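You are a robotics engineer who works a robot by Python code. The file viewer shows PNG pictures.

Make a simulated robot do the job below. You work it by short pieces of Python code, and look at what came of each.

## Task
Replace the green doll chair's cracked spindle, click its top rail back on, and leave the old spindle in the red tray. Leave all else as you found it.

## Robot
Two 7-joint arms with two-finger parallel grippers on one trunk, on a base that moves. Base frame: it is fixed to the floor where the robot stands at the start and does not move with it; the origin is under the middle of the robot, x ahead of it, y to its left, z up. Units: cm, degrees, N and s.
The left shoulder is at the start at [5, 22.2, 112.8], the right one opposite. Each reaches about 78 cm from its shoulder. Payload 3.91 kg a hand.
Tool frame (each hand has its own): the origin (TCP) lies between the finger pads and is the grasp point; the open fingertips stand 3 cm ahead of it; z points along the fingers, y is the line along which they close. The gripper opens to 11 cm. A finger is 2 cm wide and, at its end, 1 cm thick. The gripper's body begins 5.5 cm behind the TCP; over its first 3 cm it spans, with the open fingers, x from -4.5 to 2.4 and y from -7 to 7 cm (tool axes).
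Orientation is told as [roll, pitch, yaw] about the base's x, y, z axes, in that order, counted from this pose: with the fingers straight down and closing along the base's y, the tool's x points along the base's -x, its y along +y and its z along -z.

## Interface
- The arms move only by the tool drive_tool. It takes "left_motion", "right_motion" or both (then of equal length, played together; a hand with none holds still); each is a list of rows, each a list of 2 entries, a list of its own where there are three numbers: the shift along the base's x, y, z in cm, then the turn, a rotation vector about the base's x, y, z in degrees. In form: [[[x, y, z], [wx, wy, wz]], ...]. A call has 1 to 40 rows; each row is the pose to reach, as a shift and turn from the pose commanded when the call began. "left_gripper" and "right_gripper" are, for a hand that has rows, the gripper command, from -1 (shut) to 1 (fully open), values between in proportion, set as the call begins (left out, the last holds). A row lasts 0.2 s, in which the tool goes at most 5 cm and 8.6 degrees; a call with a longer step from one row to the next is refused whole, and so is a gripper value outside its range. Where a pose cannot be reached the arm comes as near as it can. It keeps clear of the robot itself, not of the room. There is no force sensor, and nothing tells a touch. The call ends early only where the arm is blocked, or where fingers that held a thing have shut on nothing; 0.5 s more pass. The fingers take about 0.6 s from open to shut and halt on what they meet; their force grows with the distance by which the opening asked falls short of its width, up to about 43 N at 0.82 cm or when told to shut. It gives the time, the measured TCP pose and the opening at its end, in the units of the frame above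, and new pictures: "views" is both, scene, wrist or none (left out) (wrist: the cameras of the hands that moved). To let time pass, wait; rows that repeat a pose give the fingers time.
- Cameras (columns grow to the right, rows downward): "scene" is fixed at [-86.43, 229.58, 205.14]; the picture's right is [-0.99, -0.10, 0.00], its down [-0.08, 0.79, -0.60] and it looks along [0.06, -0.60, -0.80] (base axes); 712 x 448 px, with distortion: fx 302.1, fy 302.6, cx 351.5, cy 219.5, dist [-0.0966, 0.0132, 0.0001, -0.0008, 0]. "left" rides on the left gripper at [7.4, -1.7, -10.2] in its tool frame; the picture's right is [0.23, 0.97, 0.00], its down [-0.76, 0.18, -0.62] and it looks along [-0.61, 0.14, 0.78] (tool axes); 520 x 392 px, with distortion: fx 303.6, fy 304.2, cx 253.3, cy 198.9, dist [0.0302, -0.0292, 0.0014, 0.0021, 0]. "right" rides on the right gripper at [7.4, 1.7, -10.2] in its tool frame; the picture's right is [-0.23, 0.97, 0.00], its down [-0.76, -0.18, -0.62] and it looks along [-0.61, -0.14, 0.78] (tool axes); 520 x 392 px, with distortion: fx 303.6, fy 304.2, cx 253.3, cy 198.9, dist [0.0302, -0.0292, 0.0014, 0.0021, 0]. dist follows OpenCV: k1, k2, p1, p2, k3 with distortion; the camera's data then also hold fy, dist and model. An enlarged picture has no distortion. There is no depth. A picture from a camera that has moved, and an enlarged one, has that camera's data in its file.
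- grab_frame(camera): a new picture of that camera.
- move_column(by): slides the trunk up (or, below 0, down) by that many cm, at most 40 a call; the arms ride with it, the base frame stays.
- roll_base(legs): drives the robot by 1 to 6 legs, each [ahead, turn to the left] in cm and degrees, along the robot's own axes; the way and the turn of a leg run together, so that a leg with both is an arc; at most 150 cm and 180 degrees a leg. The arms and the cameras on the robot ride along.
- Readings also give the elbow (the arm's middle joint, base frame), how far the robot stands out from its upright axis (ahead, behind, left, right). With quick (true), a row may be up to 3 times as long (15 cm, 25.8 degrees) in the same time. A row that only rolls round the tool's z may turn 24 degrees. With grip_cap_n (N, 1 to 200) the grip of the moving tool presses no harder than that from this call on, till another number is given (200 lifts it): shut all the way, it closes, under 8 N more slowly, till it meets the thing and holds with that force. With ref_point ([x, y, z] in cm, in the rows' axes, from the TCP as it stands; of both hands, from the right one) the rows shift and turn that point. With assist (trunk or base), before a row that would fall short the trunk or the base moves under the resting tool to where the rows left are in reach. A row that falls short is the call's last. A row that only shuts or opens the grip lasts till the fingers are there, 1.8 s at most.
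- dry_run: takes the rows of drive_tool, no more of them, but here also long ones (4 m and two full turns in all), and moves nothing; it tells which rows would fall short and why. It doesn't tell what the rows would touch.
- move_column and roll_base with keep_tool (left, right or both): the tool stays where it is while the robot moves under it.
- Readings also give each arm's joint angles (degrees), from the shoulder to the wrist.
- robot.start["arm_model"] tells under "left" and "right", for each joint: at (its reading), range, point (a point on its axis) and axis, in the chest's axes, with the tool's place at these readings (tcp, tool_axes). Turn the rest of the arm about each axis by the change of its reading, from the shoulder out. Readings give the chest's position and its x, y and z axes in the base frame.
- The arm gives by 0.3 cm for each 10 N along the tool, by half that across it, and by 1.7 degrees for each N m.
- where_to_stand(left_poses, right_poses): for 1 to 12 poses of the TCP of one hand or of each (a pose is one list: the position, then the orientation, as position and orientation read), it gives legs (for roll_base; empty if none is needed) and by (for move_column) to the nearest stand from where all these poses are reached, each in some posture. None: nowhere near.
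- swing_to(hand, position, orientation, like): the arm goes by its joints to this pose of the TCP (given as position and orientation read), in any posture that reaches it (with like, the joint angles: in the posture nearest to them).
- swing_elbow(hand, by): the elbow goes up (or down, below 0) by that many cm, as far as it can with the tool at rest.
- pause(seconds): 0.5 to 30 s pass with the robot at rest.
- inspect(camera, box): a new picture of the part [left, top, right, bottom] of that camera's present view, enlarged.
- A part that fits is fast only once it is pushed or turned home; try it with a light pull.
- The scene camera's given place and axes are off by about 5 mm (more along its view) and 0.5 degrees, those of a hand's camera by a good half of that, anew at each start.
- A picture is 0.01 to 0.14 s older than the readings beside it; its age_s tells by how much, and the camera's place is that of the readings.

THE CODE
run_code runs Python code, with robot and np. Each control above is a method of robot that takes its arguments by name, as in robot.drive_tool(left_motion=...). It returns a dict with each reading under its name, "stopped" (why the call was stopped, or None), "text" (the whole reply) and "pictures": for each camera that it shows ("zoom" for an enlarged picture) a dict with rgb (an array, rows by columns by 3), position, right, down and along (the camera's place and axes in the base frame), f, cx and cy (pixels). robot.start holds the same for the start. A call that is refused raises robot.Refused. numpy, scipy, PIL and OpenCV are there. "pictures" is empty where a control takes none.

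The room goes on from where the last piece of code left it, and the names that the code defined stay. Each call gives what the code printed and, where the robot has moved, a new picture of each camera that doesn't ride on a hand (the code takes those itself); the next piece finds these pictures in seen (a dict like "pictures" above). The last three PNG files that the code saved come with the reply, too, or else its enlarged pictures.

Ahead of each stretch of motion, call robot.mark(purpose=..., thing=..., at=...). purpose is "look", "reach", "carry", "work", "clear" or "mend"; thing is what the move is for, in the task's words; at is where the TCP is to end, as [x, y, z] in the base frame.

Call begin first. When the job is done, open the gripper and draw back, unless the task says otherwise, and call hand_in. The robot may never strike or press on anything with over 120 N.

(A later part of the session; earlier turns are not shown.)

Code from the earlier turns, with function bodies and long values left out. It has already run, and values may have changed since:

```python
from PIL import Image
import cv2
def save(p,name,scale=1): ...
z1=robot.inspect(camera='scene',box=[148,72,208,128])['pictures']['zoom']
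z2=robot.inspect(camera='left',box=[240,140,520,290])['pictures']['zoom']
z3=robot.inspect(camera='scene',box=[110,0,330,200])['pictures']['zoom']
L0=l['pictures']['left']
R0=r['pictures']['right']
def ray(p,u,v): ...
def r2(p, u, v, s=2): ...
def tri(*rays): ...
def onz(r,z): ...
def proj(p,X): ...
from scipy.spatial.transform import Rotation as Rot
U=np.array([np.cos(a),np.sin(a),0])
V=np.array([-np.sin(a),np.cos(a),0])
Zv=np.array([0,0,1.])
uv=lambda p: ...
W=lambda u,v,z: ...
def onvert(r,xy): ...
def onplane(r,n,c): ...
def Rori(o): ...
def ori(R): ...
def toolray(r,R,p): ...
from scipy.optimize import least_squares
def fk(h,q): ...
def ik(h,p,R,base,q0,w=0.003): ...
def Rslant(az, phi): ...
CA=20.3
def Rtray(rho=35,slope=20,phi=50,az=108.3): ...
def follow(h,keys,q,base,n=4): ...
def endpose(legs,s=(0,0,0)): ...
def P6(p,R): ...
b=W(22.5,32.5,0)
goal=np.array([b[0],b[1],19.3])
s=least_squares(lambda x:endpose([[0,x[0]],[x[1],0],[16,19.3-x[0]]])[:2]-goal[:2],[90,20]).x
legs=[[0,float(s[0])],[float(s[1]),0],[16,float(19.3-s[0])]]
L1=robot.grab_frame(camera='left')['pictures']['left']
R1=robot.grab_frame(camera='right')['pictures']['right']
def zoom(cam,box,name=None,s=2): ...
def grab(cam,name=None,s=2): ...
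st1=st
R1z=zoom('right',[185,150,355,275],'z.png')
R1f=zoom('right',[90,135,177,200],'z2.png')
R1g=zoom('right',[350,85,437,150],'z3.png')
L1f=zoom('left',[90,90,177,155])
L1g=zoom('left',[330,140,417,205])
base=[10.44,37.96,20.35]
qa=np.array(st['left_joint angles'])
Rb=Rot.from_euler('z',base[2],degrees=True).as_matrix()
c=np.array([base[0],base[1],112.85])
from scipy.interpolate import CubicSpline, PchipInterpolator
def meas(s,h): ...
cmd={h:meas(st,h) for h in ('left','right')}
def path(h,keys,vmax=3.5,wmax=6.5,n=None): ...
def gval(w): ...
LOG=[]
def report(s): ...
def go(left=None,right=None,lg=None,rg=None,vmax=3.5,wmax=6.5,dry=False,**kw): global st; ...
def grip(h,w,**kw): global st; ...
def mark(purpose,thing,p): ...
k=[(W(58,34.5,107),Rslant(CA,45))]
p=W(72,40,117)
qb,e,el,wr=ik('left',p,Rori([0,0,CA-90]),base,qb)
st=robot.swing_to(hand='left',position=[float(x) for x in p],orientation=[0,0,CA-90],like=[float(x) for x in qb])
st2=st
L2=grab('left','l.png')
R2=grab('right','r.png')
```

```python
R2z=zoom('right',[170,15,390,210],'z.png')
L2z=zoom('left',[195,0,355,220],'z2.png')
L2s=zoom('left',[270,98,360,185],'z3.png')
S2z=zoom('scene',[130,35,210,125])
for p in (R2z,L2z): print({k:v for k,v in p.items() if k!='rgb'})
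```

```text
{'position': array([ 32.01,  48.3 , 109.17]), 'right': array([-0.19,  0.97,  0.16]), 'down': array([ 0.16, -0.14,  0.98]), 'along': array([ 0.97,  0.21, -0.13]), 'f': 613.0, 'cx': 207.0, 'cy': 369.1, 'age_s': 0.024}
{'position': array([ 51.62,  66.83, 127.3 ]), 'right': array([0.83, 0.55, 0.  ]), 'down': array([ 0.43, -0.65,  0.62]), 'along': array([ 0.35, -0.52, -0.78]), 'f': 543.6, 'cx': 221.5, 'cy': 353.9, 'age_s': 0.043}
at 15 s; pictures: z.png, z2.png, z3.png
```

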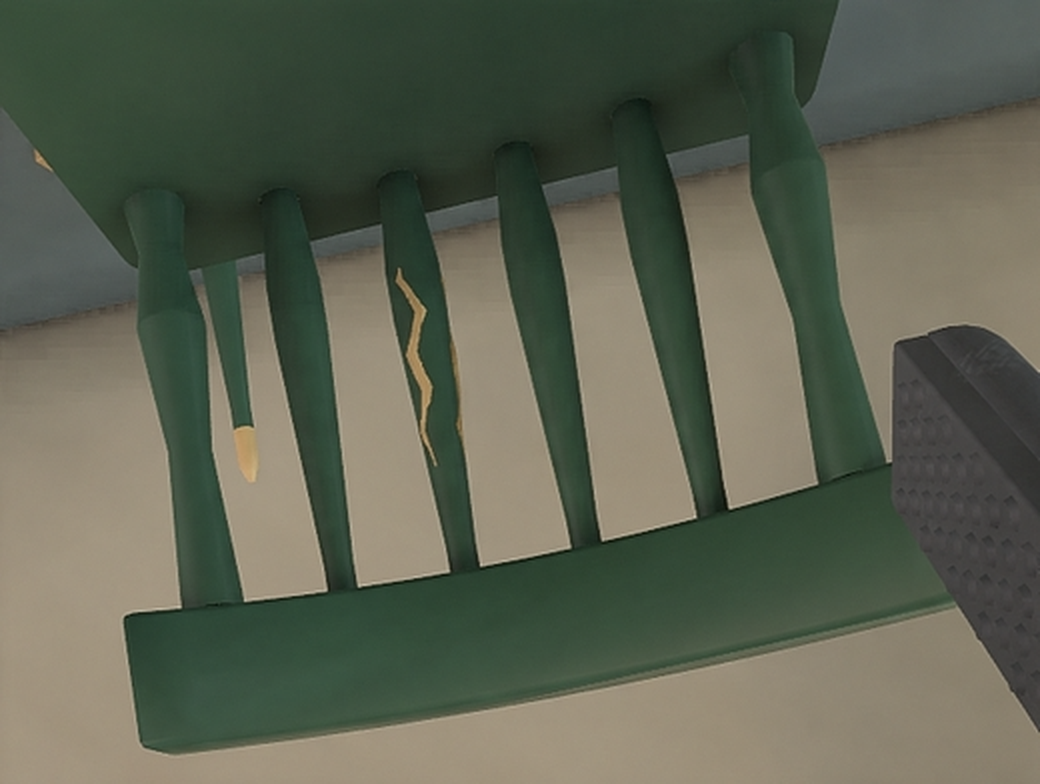

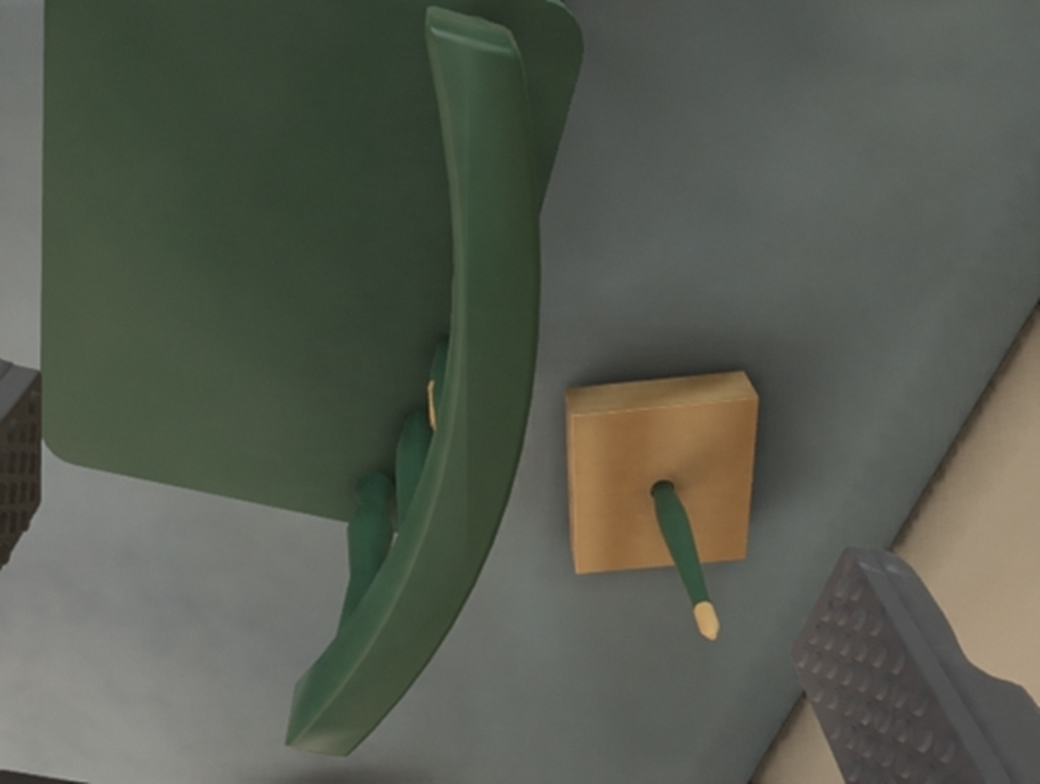

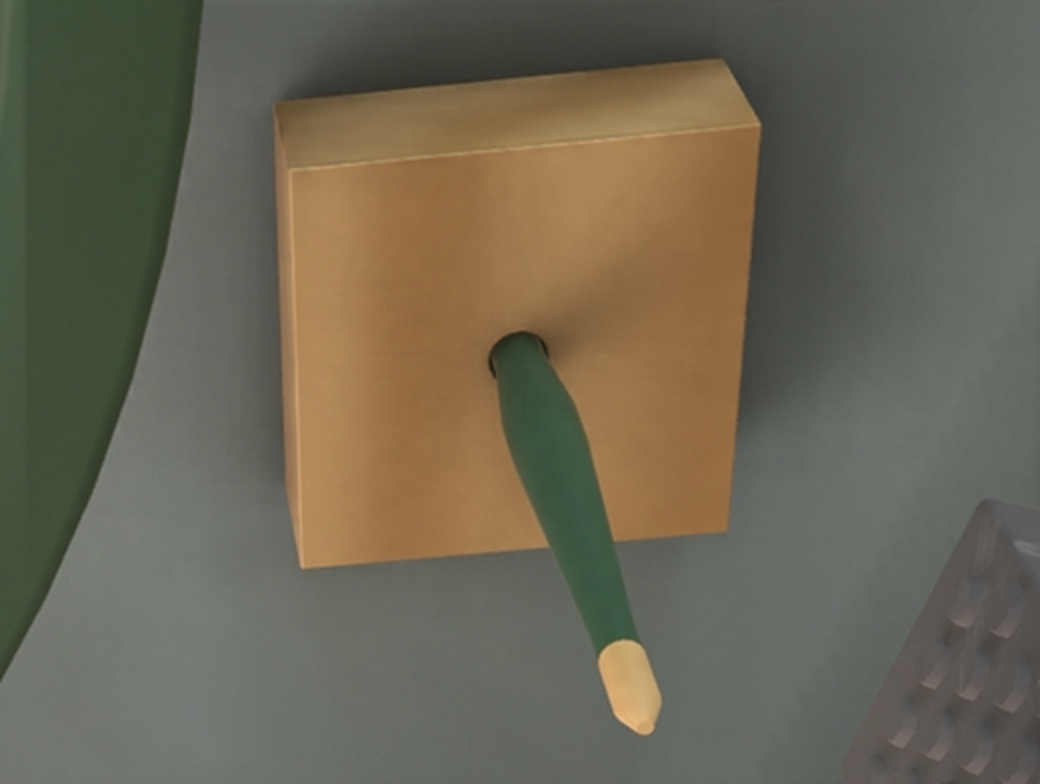

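```python
scr={'left':[(52,234),(162.5,250.5),(391.5,285.5),(473.5,298)],'right':[(7,317.5),(95.5,305),(358.5,267.5),(490,249)]}
SZ={}; tiles=[]
for h in scr:
    row=[]
    for i,(u,v) in enumerate(scr[h]):
        p=zoom(h,[max(0,u-24),v-18,min(520,u+24),v+18]); SZ[h,i]=p; row.append(np.clip(p['rgb']*1.8,0,255).astype(np.uint8))
    tiles.append(np.vstack([np.hstack(row[:2]),np.hstack(row[2:])]))
Image.fromarray(tiles[0]).save('z.png');Image.fromarray(tiles[1]).save('z2.png')
Image.fromarray(np.hstack([L1f['rgb'],L1g['rgb']])).save('z3.png')
```

```text
at 15 s; pictures: z.png, z2.png, z3.png
```

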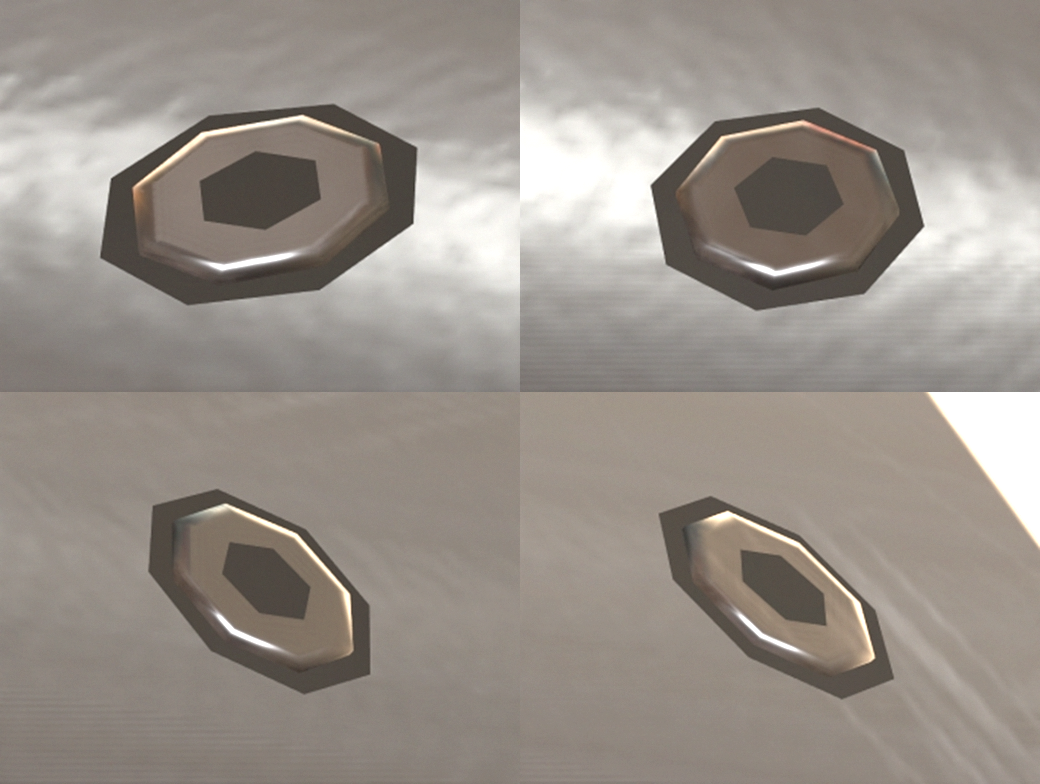

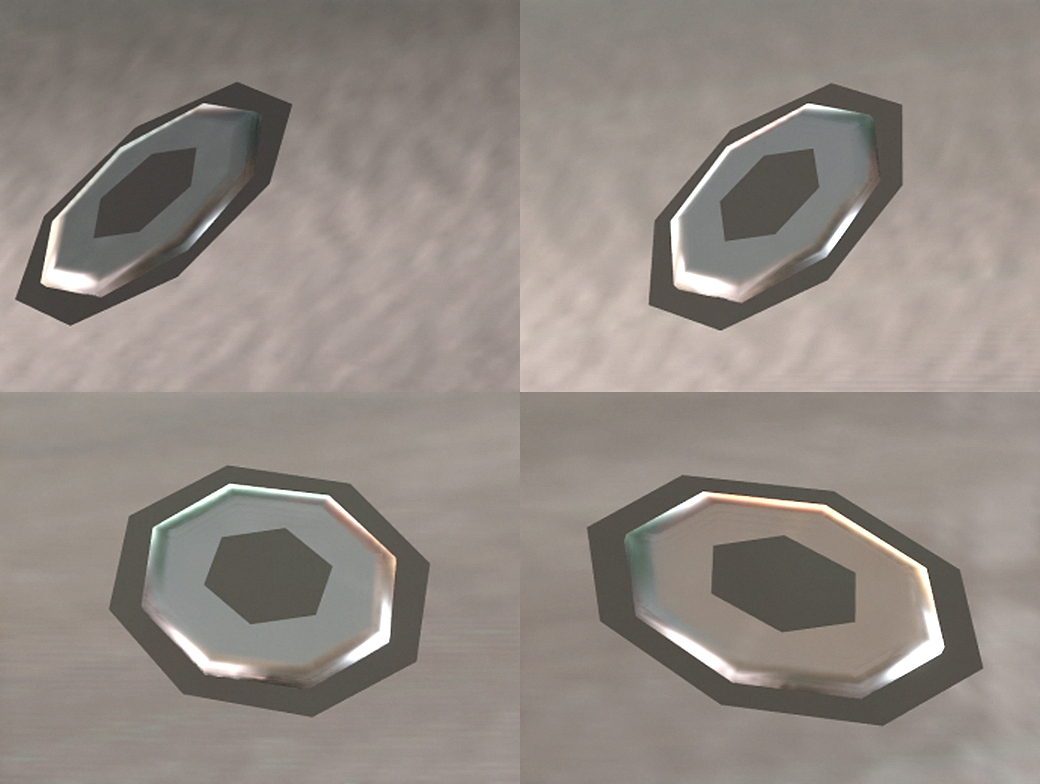

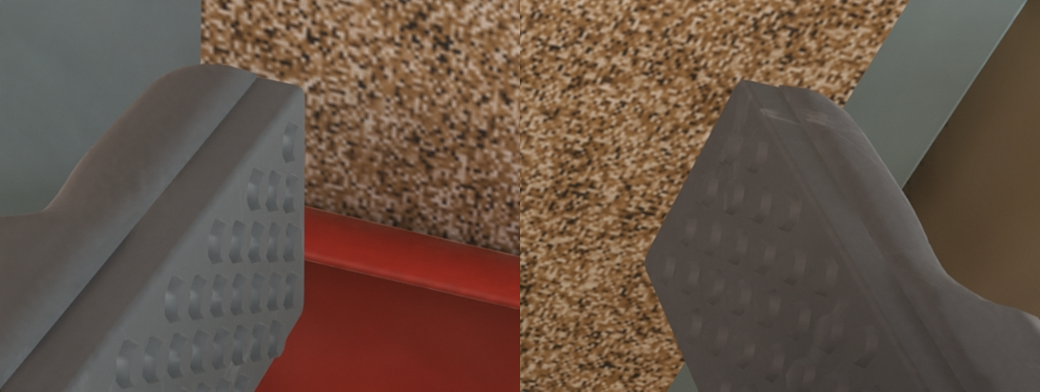

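```python
ST={'0':robot.start,'1':st1,'2':st2}
def camray(p,u,v,s=2):
    o,d=r2(p,u,v,s); C=np.stack([p['right'],p['down'],p['along']],1); d=np.linalg.solve(C,d); return d/np.linalg.norm(d)
def orth(M):
    a,_,b=np.linalg.svd(M); return a@b
MT={}
for h,ps in (('left',[(L0,'0'),(L1,'1'),(L2,'2')]),('right',[(R0,'0'),(R1,'1'),(R2,'2')])):
    ts=[];Rs=[]
    for p,k in ps:
        tp,tR=meas(ST[k],h); ts.append(tR.T@(p['position']-tp)); Rs.append(tR.T@np.stack([p['right'],p['down'],p['along']],1))
    MT[h]=(np.mean(ts,0),orth(np.mean(Rs,0))); print(h,ts)
def toolpose(p,h):
    C=orth(np.stack([p['right'],p['down'],p['along']],1)); R=C@MT[h][1].T; return np.array(p['position'])-R@MT[h][0],R
OBS=[]
def ob(name,cam,stn,p,u,v,s=2,sig=1.5): OBS.append((name,cam,stn,p,camray(p,u,v,s),sig/s/p['f']))
for n,l in {
 'tip':[('right','2',R2z,251,481),('left','2',L2s,646,727),('scene','s',z1,366,389)],
 'sh':[('right','2',R2z,244,427),('left','2',L2s,621,659),('scene','s',z1,387,423)],
 'hole':[('left','2',L2s,518,359),('scene','s',z1,493,606)],
 'b1':[('left','2',L2s,760,125),('scene','s',z1,430,671)],
 'b1b':[('left','2',L2s,722,59),('scene','s',z1,460,723)],
 'b2b':[('left','2',L2s,275,103),('scene','s',z1,624,672)],
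 'b3':[('left','2',L2s,727,531),('scene','s',z1,394,595)],
 'b4':[('left','2',L2s,303,568),('scene','s',z1,560,546),('right','1',R1z,70,449),('right','2',R2z,34,152)],
 'ck1':[('left','0',L0,862,100),('scene','s',z3,757,596)],
 'ck2':[('left','1',L1,893,110),('scene','s',z3,745,780)],
 'ck3':[('left','1',L1,694,437),('scene','s',z3,505,813)],
 'rb':[('right','2',R2z,124,616),('left','2',L2z,296,684),('scene','s',z1,609,190)],
 'rt':[('right','2',R2z,142,746),('left','2',L2z,286,743),('scene','s',z1,580,133)],
 'pR':[('right','1',R1z,144,343),('right','2',R2z,154,204),('left','2',L2z,374,490),('scene','s',z1,676,413)],
 's1':[('right','1',R1z,284,352),('right','2',R2z,280,199),('scene','s',z1,646,444)],
 's2':[('right','1',R1z,414,346),('right','2',R2z,398,182),('scene','s',z1,629,478)],
 's3':[('right','1',R1z,544,323),('right','2',R2z,514,153)],
 's4':[('right','1',R1z,672,283),('right','2',R2z,632,110)],
 'pL':[('right','1',R1z,804,224),('right','2',R2z,762,50),('scene','s',z1,642,573)],
 'fL':[('right','1',R1,598,123),('left','0',z2,381,203),('left','1',L1,98,154),('scene','s',z1,1004,780)],
 'fR':[('right','1',R1,375,177),('left','0',z2,75,234),('scene','s',z1,1024,604)]}.items():
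    for o in l: ob(n,*o)
GOB=[]
for h,cs in (('left',[(260.5,190.5),(269,196),(266.5,188.5),(264,196)]),('right',[(145.5,193),(250,194.5),(268.5,184),(263,191)])):
    for i,c_ in enumerate(cs): GOB.append((h,i,camray(SZ[h,i],*c_,1),6e-4))
for h,i,p,u,v,s in [('left',4,L1f,304,85,1),('left',5,L1f,303,313,1),('left',6,L1g,223,79,1),('left',7,L1g,122,262,1),('right',4,R1f,511,210,2),('right',5,R1f,722,596,2),('right',6,R1g,276,180,2),('right',7,R1g,269,666,2)]:
    GOB.append((h,i,camray(p,u,v,s),1.3e-3))
rv=lambda w: Rot.from_rotvec(np.radians(w)).as_matrix()
def campose(p,cam,cal,dl=np.zeros(6)):
    if cam=='scene':
        return np.array(p['position'])+cal[cam][:3], orth(np.stack([p['right'],p['down'],p['along']],1))@rv(cal[cam][3:])
    tp,tR=toolpose(p,cam); tp=tp+dl[:3]; tR=rv(dl[3:])@tR
    return tp+tR@(MT[cam][0]+cal[cam][:3]), tR@MT[cam][1]@rv(cal[cam][3:])
def BA(show=True):
    global CAL,PT,DL,GP
    names=list(dict.fromkeys(o[0] for o in OBS)); stns=sorted({(o[1],o[2]) for o in OBS if o[1]!='scene'})
    z6={c:np.zeros(6) for c in ('left','right','scene')}
    X0=[tri(*[(lambda c:(c[0],c[1]@o[4]))(campose(o[3],o[1],z6)) for o in OBS if o[0]==n])[0] for n in names]
    g0=np.array([2.45,4.4,2.6,-6.,0.95,3.0])
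    def un(x):
        cal={c:x[6*i:6*i+6] for i,c in enumerate(('left','right','scene'))}; g=x[18:24]
        dl={s:x[24+6*i:30+6*i] for i,s in enumerate(stns)}; X=dict(zip(names,x[24+6*len(stns):].reshape(-1,3))); return cal,g,dl,X
    def f(x):
        cal,g,dl,X=un(x); r=[]; cache={}
        for n,cam,stn,p,d,sg in OBS:
            if (cam,stn) not in cache: cache[cam,stn]=campose(p,cam,cal,dl.get((cam,stn)))
            o,C=cache[cam,stn]; e=C.T@(X[n]-o); r+=list((e[:2]/e[2]-d[:2]/d[2])/sg)
        G=[[g[0],-g[1],g[3]],[g[0],-g[2],g[3]],[g[0],g[2],g[3]],[g[0],g[1],g[3]],[g[4],-5.485,g[5]],[-g[4],-5.485,g[5]],[g[4],5.485,g[5]],[-g[4],5.485,g[5]]]
        for h,i,d,sg in GOB:
            e=(MT[h][1]@rv(cal[h][3:])).T@(np.array(G[i])-MT[h][0]-cal[h][:3]); r+=list((e[:2]/e[2]-d[:2]/d[2])/sg)
        for c in cal: r+=list(cal[c]/(0.5 if c=='scene' else 0.25))
        for s in dl: r+=list(dl[s]/np.array([.05,.05,.05,.08,.08,.08]))
        r+=list((g-g0)/np.array([.2,2,2,2,.1,.1])); return np.array(r)
    s=least_squares(f,np.r_[np.zeros(18),g0,np.zeros(6*len(stns)),np.ravel(X0)],loss='soft_l1',f_scale=2)
    CAL,GP,DL,PT=un(s.x)
    if show:
        print(CAL,GP,'rms',np.sqrt(np.mean(s.fun**2)))
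        print('big',[(OBS[i][:3],s.fun[2*i:2*i+2]) for i in range(len(OBS)) if abs(s.fun[2*i:2*i+2]).max()>2]); print(s.fun[2*len(OBS):2*len(OBS)+2*len(GOB)].round(1))
        for n in names: print(n,uv(PT[n]))
        print(DL)
BA()
```

```text
left [array([  7.38,  -1.64, -10.2 ]), array([  7.35,  -1.83, -10.31]), array([  7.38,  -1.66, -10.21])]
right [array([  7.42,   1.76, -10.24]), array([  7.29,   1.79, -10.31]), array([  7.35,   1.67, -10.27])]
{'left': array([-0.26, -0.07, -0.13,  0.09,  0.11,  0.01]), 'right': array([-0.6 , -0.07,  0.67, -0.12,  0.06, -0.03]), 'scene': array([ 0.18,  0.  ,  0.1 , -0.37, -0.01, -0.06])} [ 2.32  4.52  2.48 -6.29  0.97  2.96] rms 0.5234194597009858
big [(('b4', 'right', '2'), array([-0.49,  2.2 ]))]
[-0.  -0.1 -0.   0.1  0.1  0.   0.  -0.1 -0.1 -0.   0.1 -0.   0.  -0.1
 -0.1  0.2  0.1  0.5  0.1 -0.3 -0.8 -0.4  0.3  0.6 -0.3 -0.1  0.1  0.1
 -0.  -0.3  0.2 -0.1]
tip [85.56 27.73 94.59]
sh [85.55 27.72 92.76]
hole [85.55 27.74 83.06]
b1 [87.84 32.83 82.95]
b1b [87.82 32.85 80.07]
b2b [80.46 30.   80.09]
b3 [90.74 25.41 82.9 ]
b4 [83.38 22.52 82.82]
ck1 [42.15 54.83 79.84]
ck2 [ 42.03 101.18  80.13]
ck3 [ 75.46 101.28  80.61]
rb [ 70.9   27.61 102.41]
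rt [ 70.88  27.64 105.17]
pR [72.38 29.16 92.53]
s1 [73.21 31.99 92.59]
s2 [73.61 34.75 92.57]
s3 [73.42 37.53 92.65]
s4 [72.96 40.28 92.55]
pL [72.02 43.06 92.45]
fL [60.91 43.47 80.05]
fR [61.41 27.89 79.99]
{('left', '0'): array([ 0.  , -0.  , -0.  , -0.01, -0.  , -0.02]), ('left', '1'): array([-0.02,  0.01, -0.02,  0.02,  0.05,  0.01]), ('left', '2'): array([-0.01, -0.02,  0.03,  0.  ,  0.02,  0.02]), ('right', '1'): array([ 0.03, -0.  , -0.01,  0.02, -0.  , -0.03]), ('right', '2'): array([-0.01,  0.02, -0.  , -0.04, -0.05,  0.02])}
at 15 s; pictures: none, as the robot has not moved
```

```python
def fix(p,cam,stn=None):
    o,C=campose(p,cam,CAL,DL.get((cam,stn),np.zeros(6))); q=dict(p); q.update(position=o,right=C[:,0],down=C[:,1],along=C[:,2]); return q
def rect(p,org,ax,ay,xr,yr,res=50,gain=1.6,grid=1):
    xs=np.arange(xr[0],xr[1],1/res); ys=np.arange(yr[1],yr[0],-1/res)
    X=org+xs[None,:,None]*ax+ys[:,None,None]*ay-p['position']
    x=X@p['right']/(X@p['along']); y=X@p['down']/(X@p['along'])
    if p.get('dist') is not None:
        k1,k2,p1,p2,_=p['dist']; rr=x*x+y*y; g=1+k1*rr+k2*rr*rr
        x,y=x*g+2*p1*x*y+p2*(rr+2*x*x),y*g+p1*(rr+2*y*y)+2*p2*x*y
    im=cv2.remap(p['rgb'],(x*p['f']+p['cx']).astype(np.float32),(y*p.get('fy',p['f'])+p['cy']).astype(np.float32),cv2.INTER_CUBIC)
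    im=np.clip(im*float(gain),0,255).astype(np.uint8); ov=im.copy()
    for gx in np.arange(np.ceil(xr[0]),xr[1],grid):
        c=int(round((gx-xr[0])*res)); cv2.line(ov,(c,0),(c,im.shape[0]),(255,255,0),1)
        for t in (im,ov): cv2.putText(t,'%g'%gx,(c+2,12),0,.4,(255,255,255),1)
    for gy in np.arange(np.ceil(yr[0]),yr[1],grid):
        c=int(round((yr[1]-gy)*res)); cv2.line(ov,(0,c),(im.shape[1],c),(255,255,0),1)
        for t in (im,ov): cv2.putText(t,'%g'%gy,(0,c-2),0,.4,(255,255,255),1)
    return cv2.addWeighted(im,.7,ov,.3,0)
Image.fromarray(rect(fix(L2z,'left','2'),W(0,0,105.5),V,U,(25,47),(68,77))).save('z.png')
Image.fromarray(rect(fix(R2z,'right','2'),W(73,0,0),V,Zv,(25,47),(91,108))).save('z2.png')
g_=robot.grab_frame(camera='left'); print(g_.keys(), g_['text']); print(toolpose(g_['pictures']['left'],'left')[0],st['left_position'])
```

```text
dict_keys(['stopped', 'text', 'taken', 'pictures']) taken
[ 55.81  60.53 117.06] [55.78, 60.49, 117.11]
at 15 s; pictures: z.png, z2.png
```

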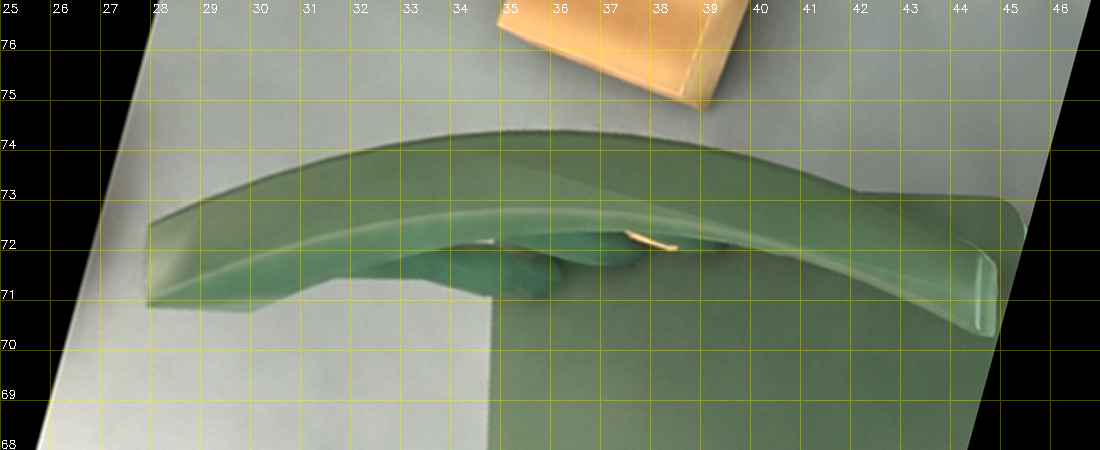

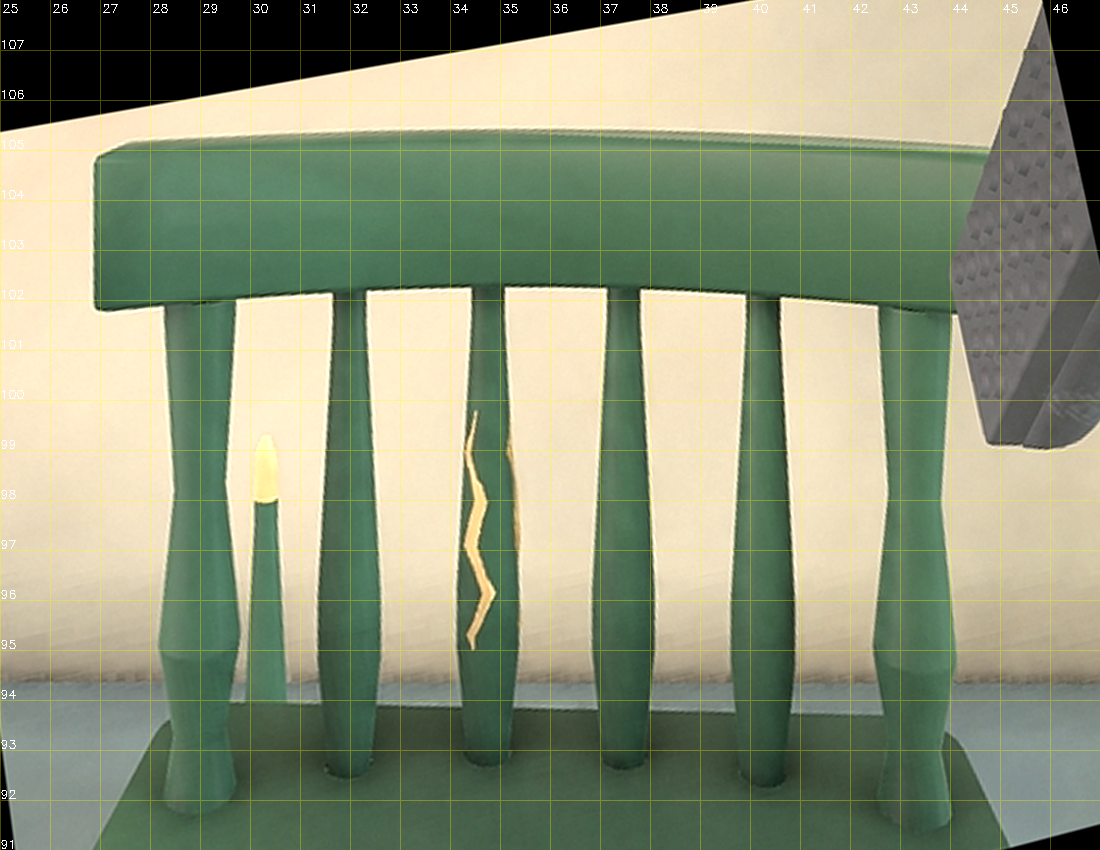

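```python
CA=20.0
RL=Rori([0,0,CA-90]); RS=Rslant(CA,45)
PR=W(73.56,36.15,105.4)
mark('reach','top rail',PR)
go(left=[(W(73.56,36.3,110.5),RL),(PR,RL)],right=[(W(66.5,35.8,98.5),RS),(W(68.5,36.0,95.9),RS)],lg=4.5,rg=8,vmax=2.2)
st3=st; L3=grab('left','l.png'); R3=grab('right','r.png')
S3z=zoom('scene',[148,62,218,128],'z.png')
```

```text
t 17.6 stopped None
left uvz [ 73.43  36.09 105.31] ori [0.0, 0.1, -70.1] err [-0.13 -0.06 -0.09] grip 4.49 [109.5, 6.3, -100.6, 61.2, 111.0, -92.4, -36.9]
right uvz [68.48 36.04 95.84] ori [0.1, -44.8, 19.9] err [-0.02  0.04 -0.06] grip 8.02 [106.9, 8.5, -112.9, 108.9, -125.8, 76.7, -69.0]
at 18 s; pictures: scene, l.png, r.png, z.png
```

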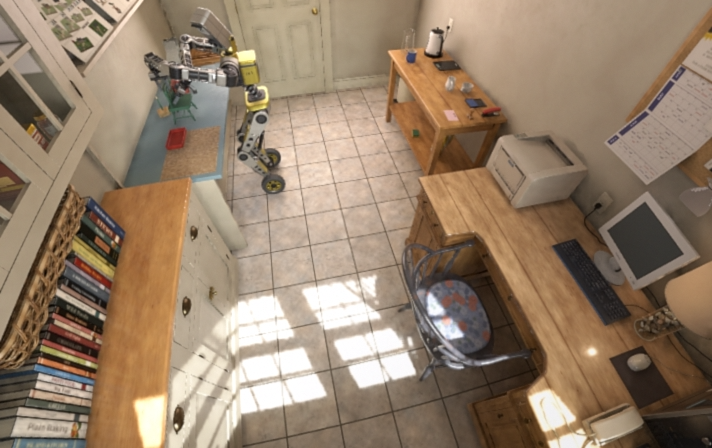

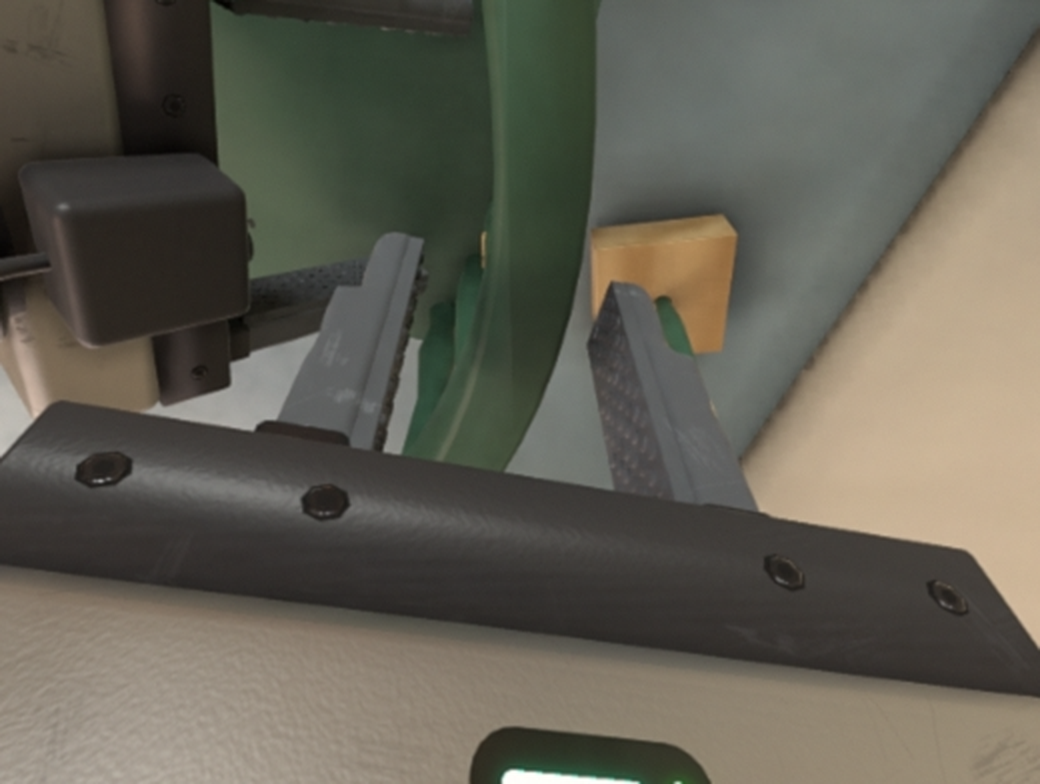

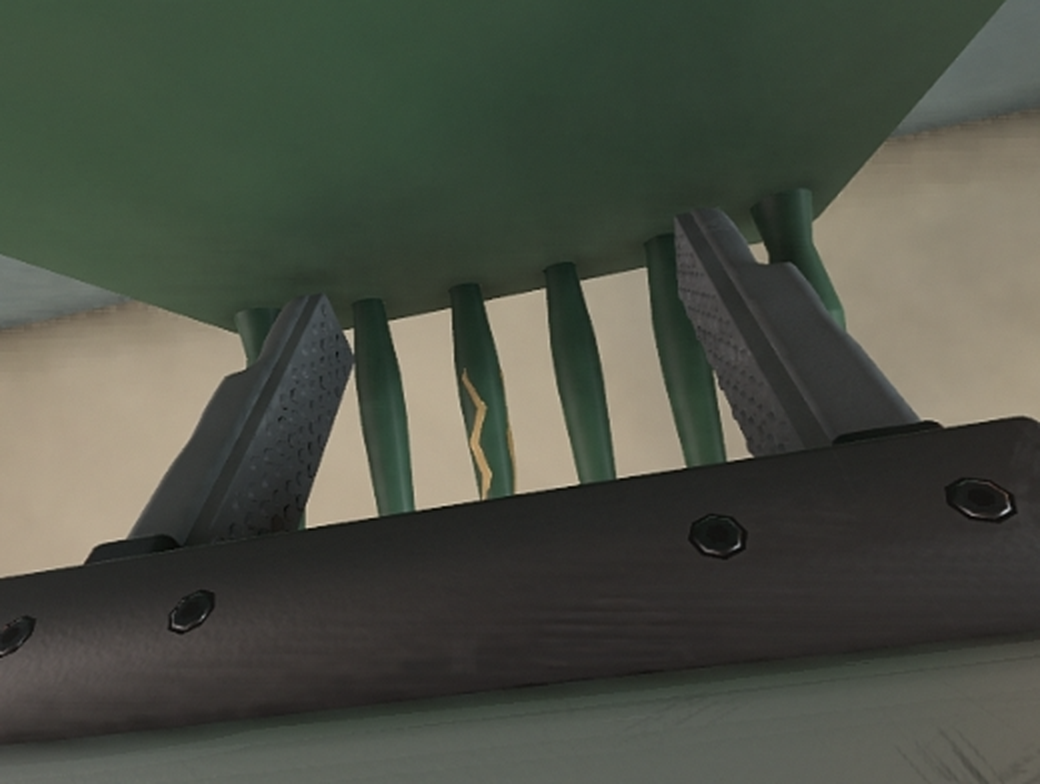

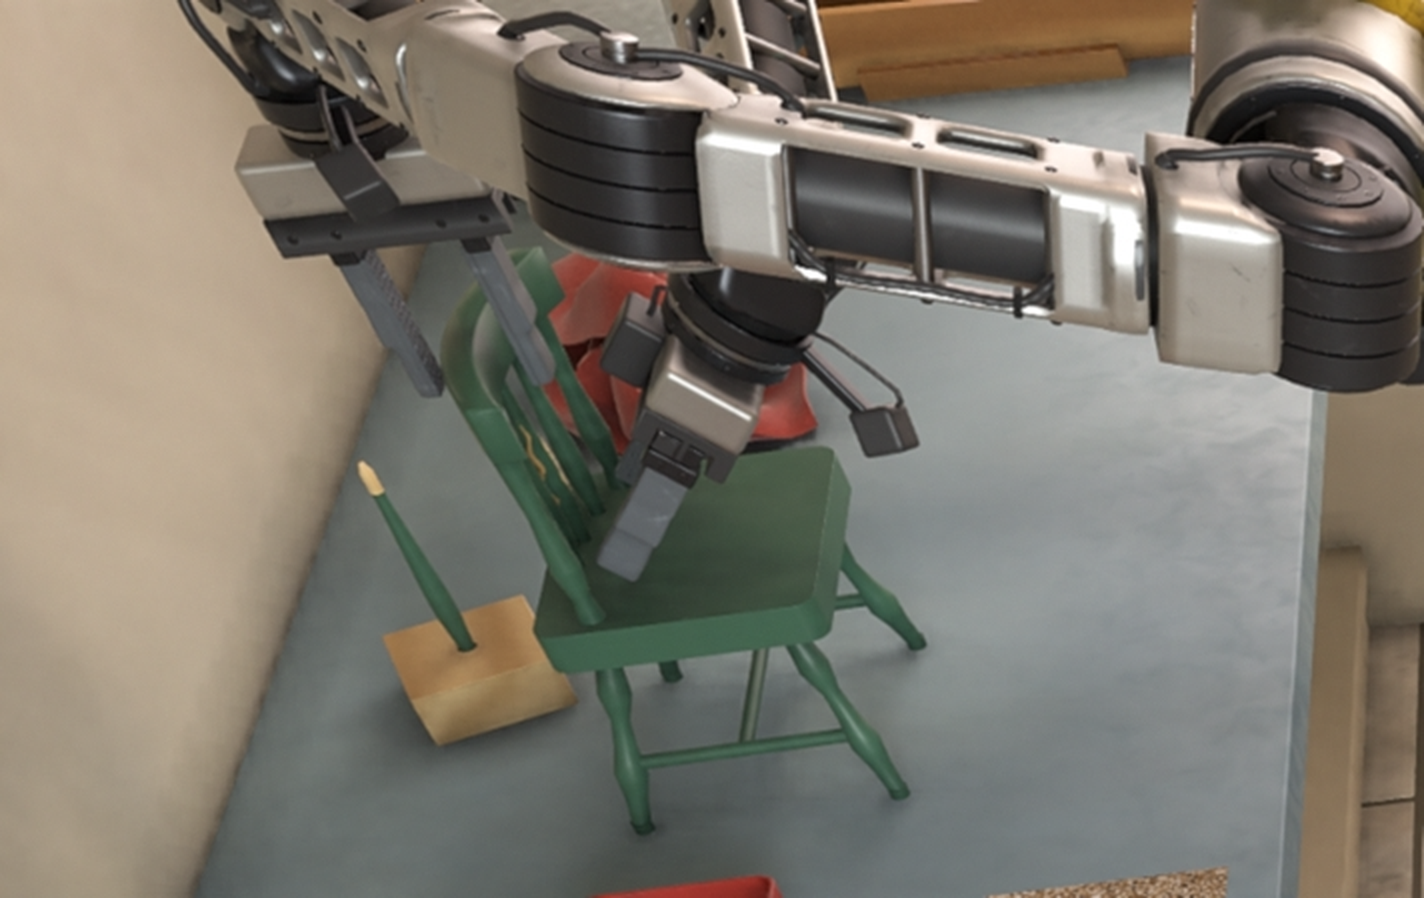

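```python
L3z=zoom('left',[150,60,380,250]); R3z=zoom('right',[105,70,425,270],'r.png')
tp,tR=toolpose(L3z,'left'); print(uv(tp),ori(tR))
Image.fromarray(rect(fix(L3z,'left'),tp+Zv*(105.4-tp[2]),tR[:,0],tR[:,1],(-3,5),(-3,3),res=120,grid=.5)).save('z.png')
print(uv(toolpose(R3z,'right')[0]))
```

```text
[ 73.5   35.99 105.51] [ -0.01  -0.13 -70.09]
[68.58 36.1  95.85]
at 18 s; pictures: r.png, z.png
```

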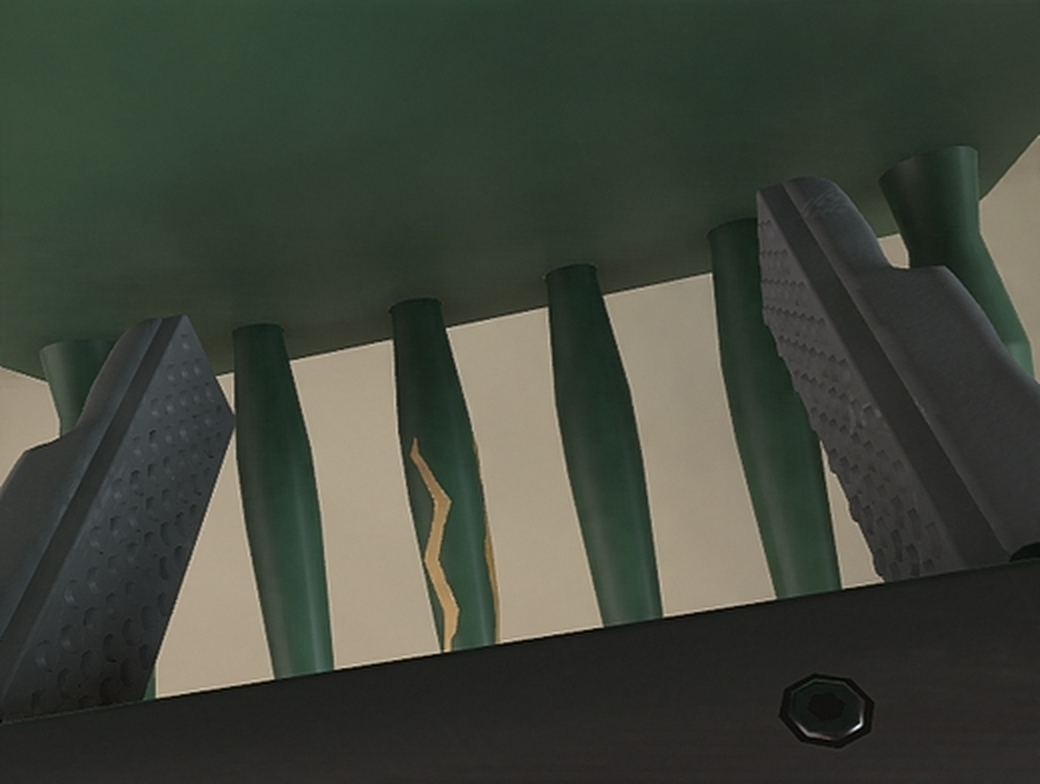

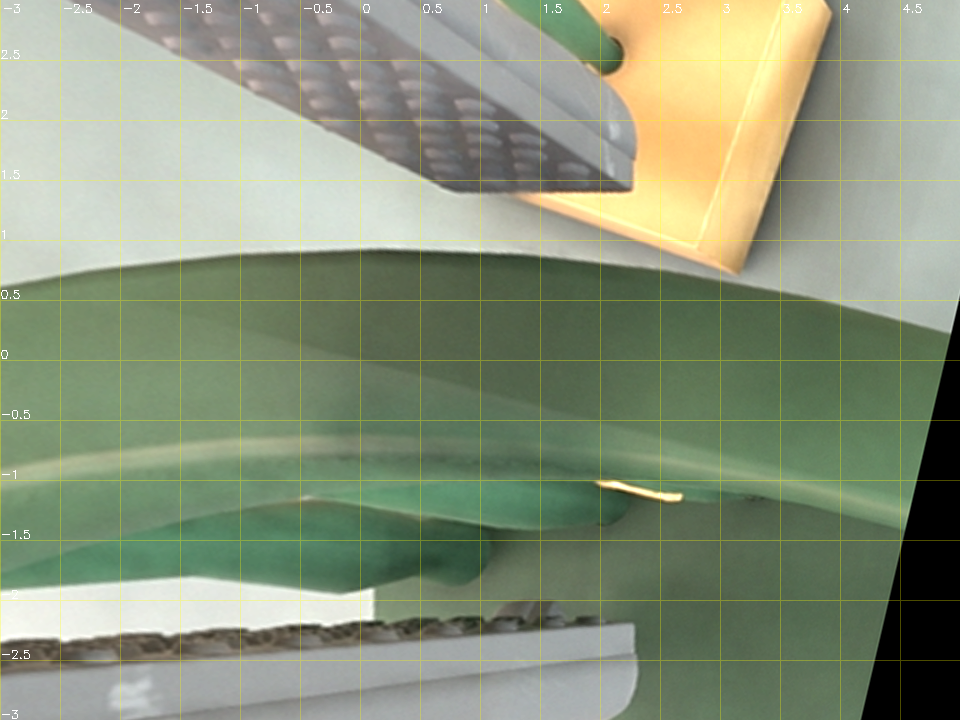

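```python
PR=PR+W(0.04,0.08,0)
mark('work','green doll chair seat',W(68.5,36,94.9))
go(left=[(PR,RL)],right=[(W(68.5,36.0,94.9),RS)],lg=0,vmax=0.4)
st4=st; L4z=zoom('left',[150,60,380,250],'l.png'); R4z=zoom('right',[105,70,425,270],'r.png'); L4=grab('left')
S4z=zoom('scene',[148,62,218,128])
print(uv(toolpose(L4z,'left')[0]),uv(toolpose(R4z,'right')[0]))
```

```text
t 18.7 stopped None
left uvz [ 73.47  36.12 105.29] ori [-0.1, 0.1, -70.1] err [-0.13 -0.11 -0.11] grip 1.69 [109.4, 6.3, -100.6, 61.0, 110.9, -92.3, -37.1]
right uvz [68.53 36.09 95.35] ori [0.0, -45.1, 19.8] err [0.03 0.09 0.45] grip 8.03 [106.2, 8.1, -113.5, 108.6, -126.9, 76.7, -68.4]
[ 73.55  36.   105.48] [68.58 36.01 95.28]
at 19 s; pictures: scene, l.png, r.png
```

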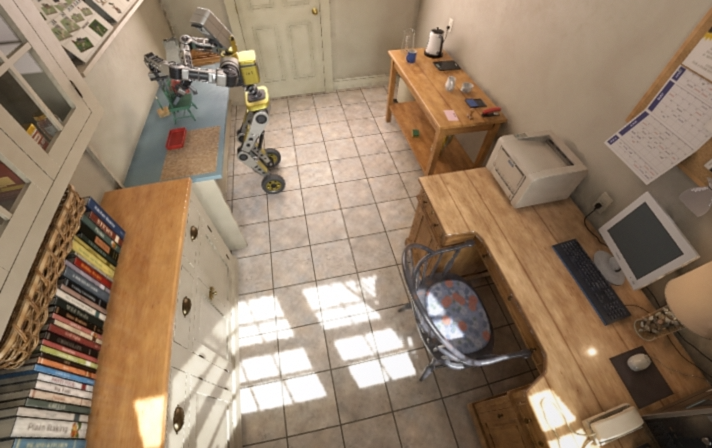

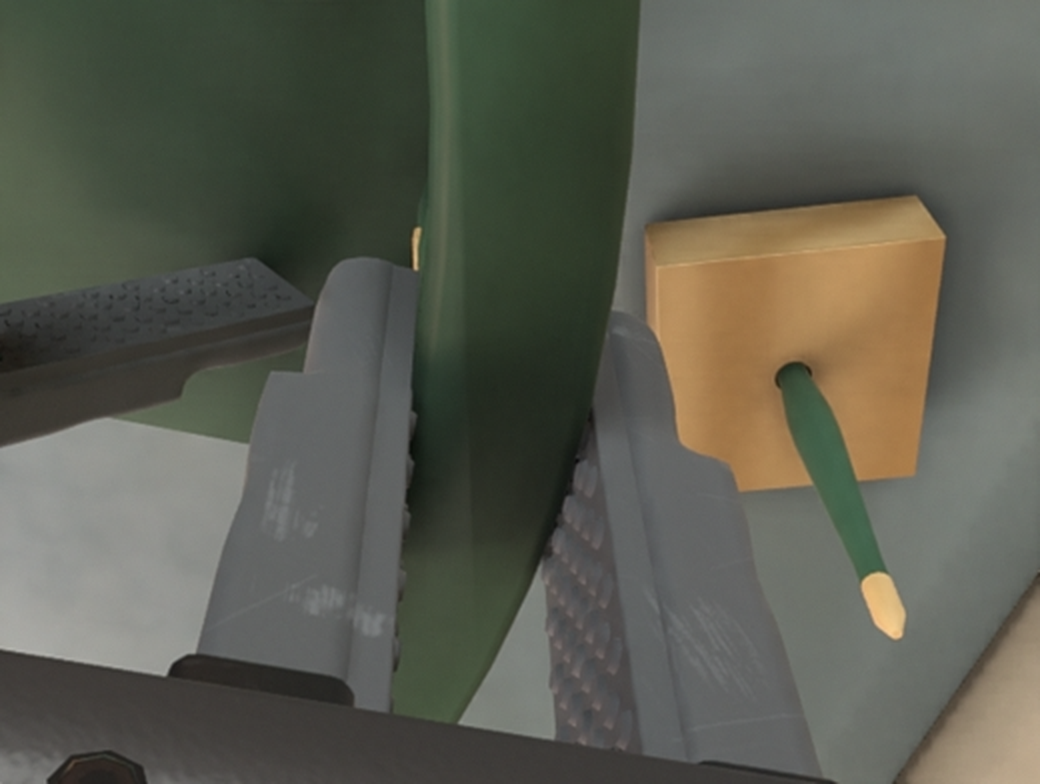

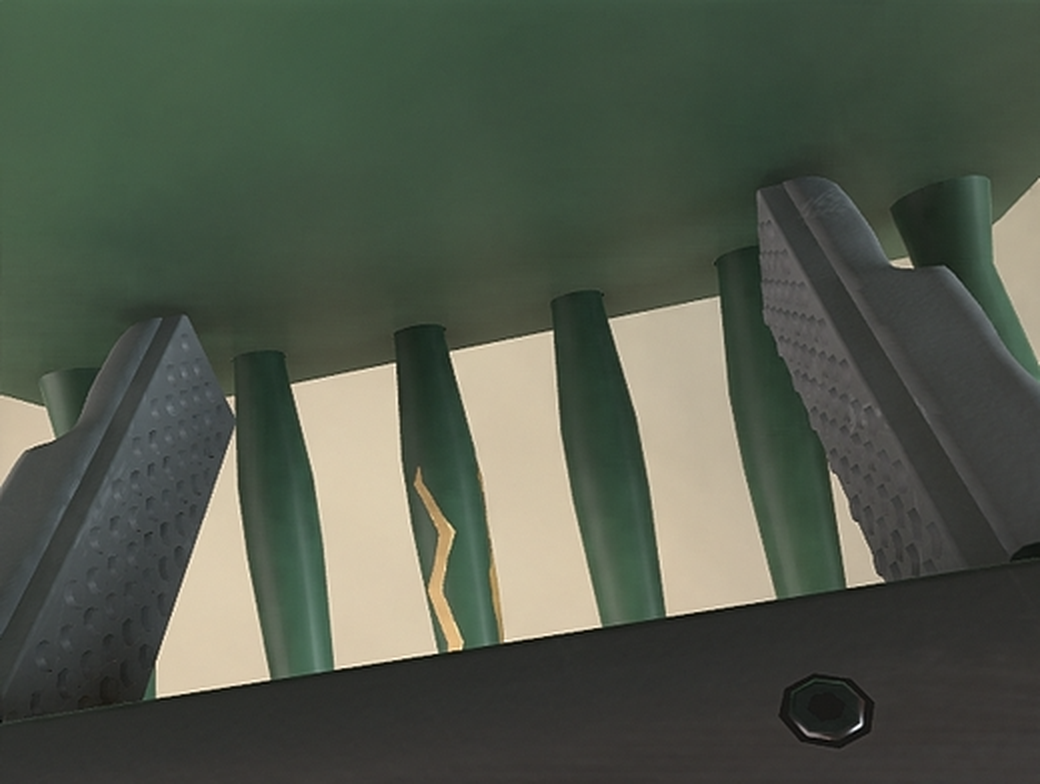

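```python
mark('work','top rail',PR+3.3*Zv)
go(left=[(PR+3.3*Zv,RL)],vmax=0.45)
st5=st; L5z=zoom('left',[150,60,380,250],'l.png'); R5z=zoom('right',[105,70,425,270],'r.png'); L5=grab('left')
S5z=zoom('scene',[148,62,218,128],'z.png')
print(uv(toolpose(L5z,'left')[0]),uv(toolpose(R5z,'right')[0]))
```

```text
t 21.2 stopped None
left uvz [ 73.71  36.23 108.82] ori [0.0, 0.1, -70.1] err [ 0.11 -0.    0.12] grip 1.69 [112.8, 4.8, -100.3, 57.0, 113.5, -95.7, -39.1]
right uvz [68.52 36.11 95.35] ori [-0.1, -45.3, 19.8] err [0.02 0.11 0.45] grip 8.03 [106.2, 8.0, -113.5, 108.6, -127.1, 76.7, -68.3]
[ 73.54  36.17 108.83] [68.65 36.07 95.23]
at 21 s; pictures: scene, l.png, r.png, z.png
```

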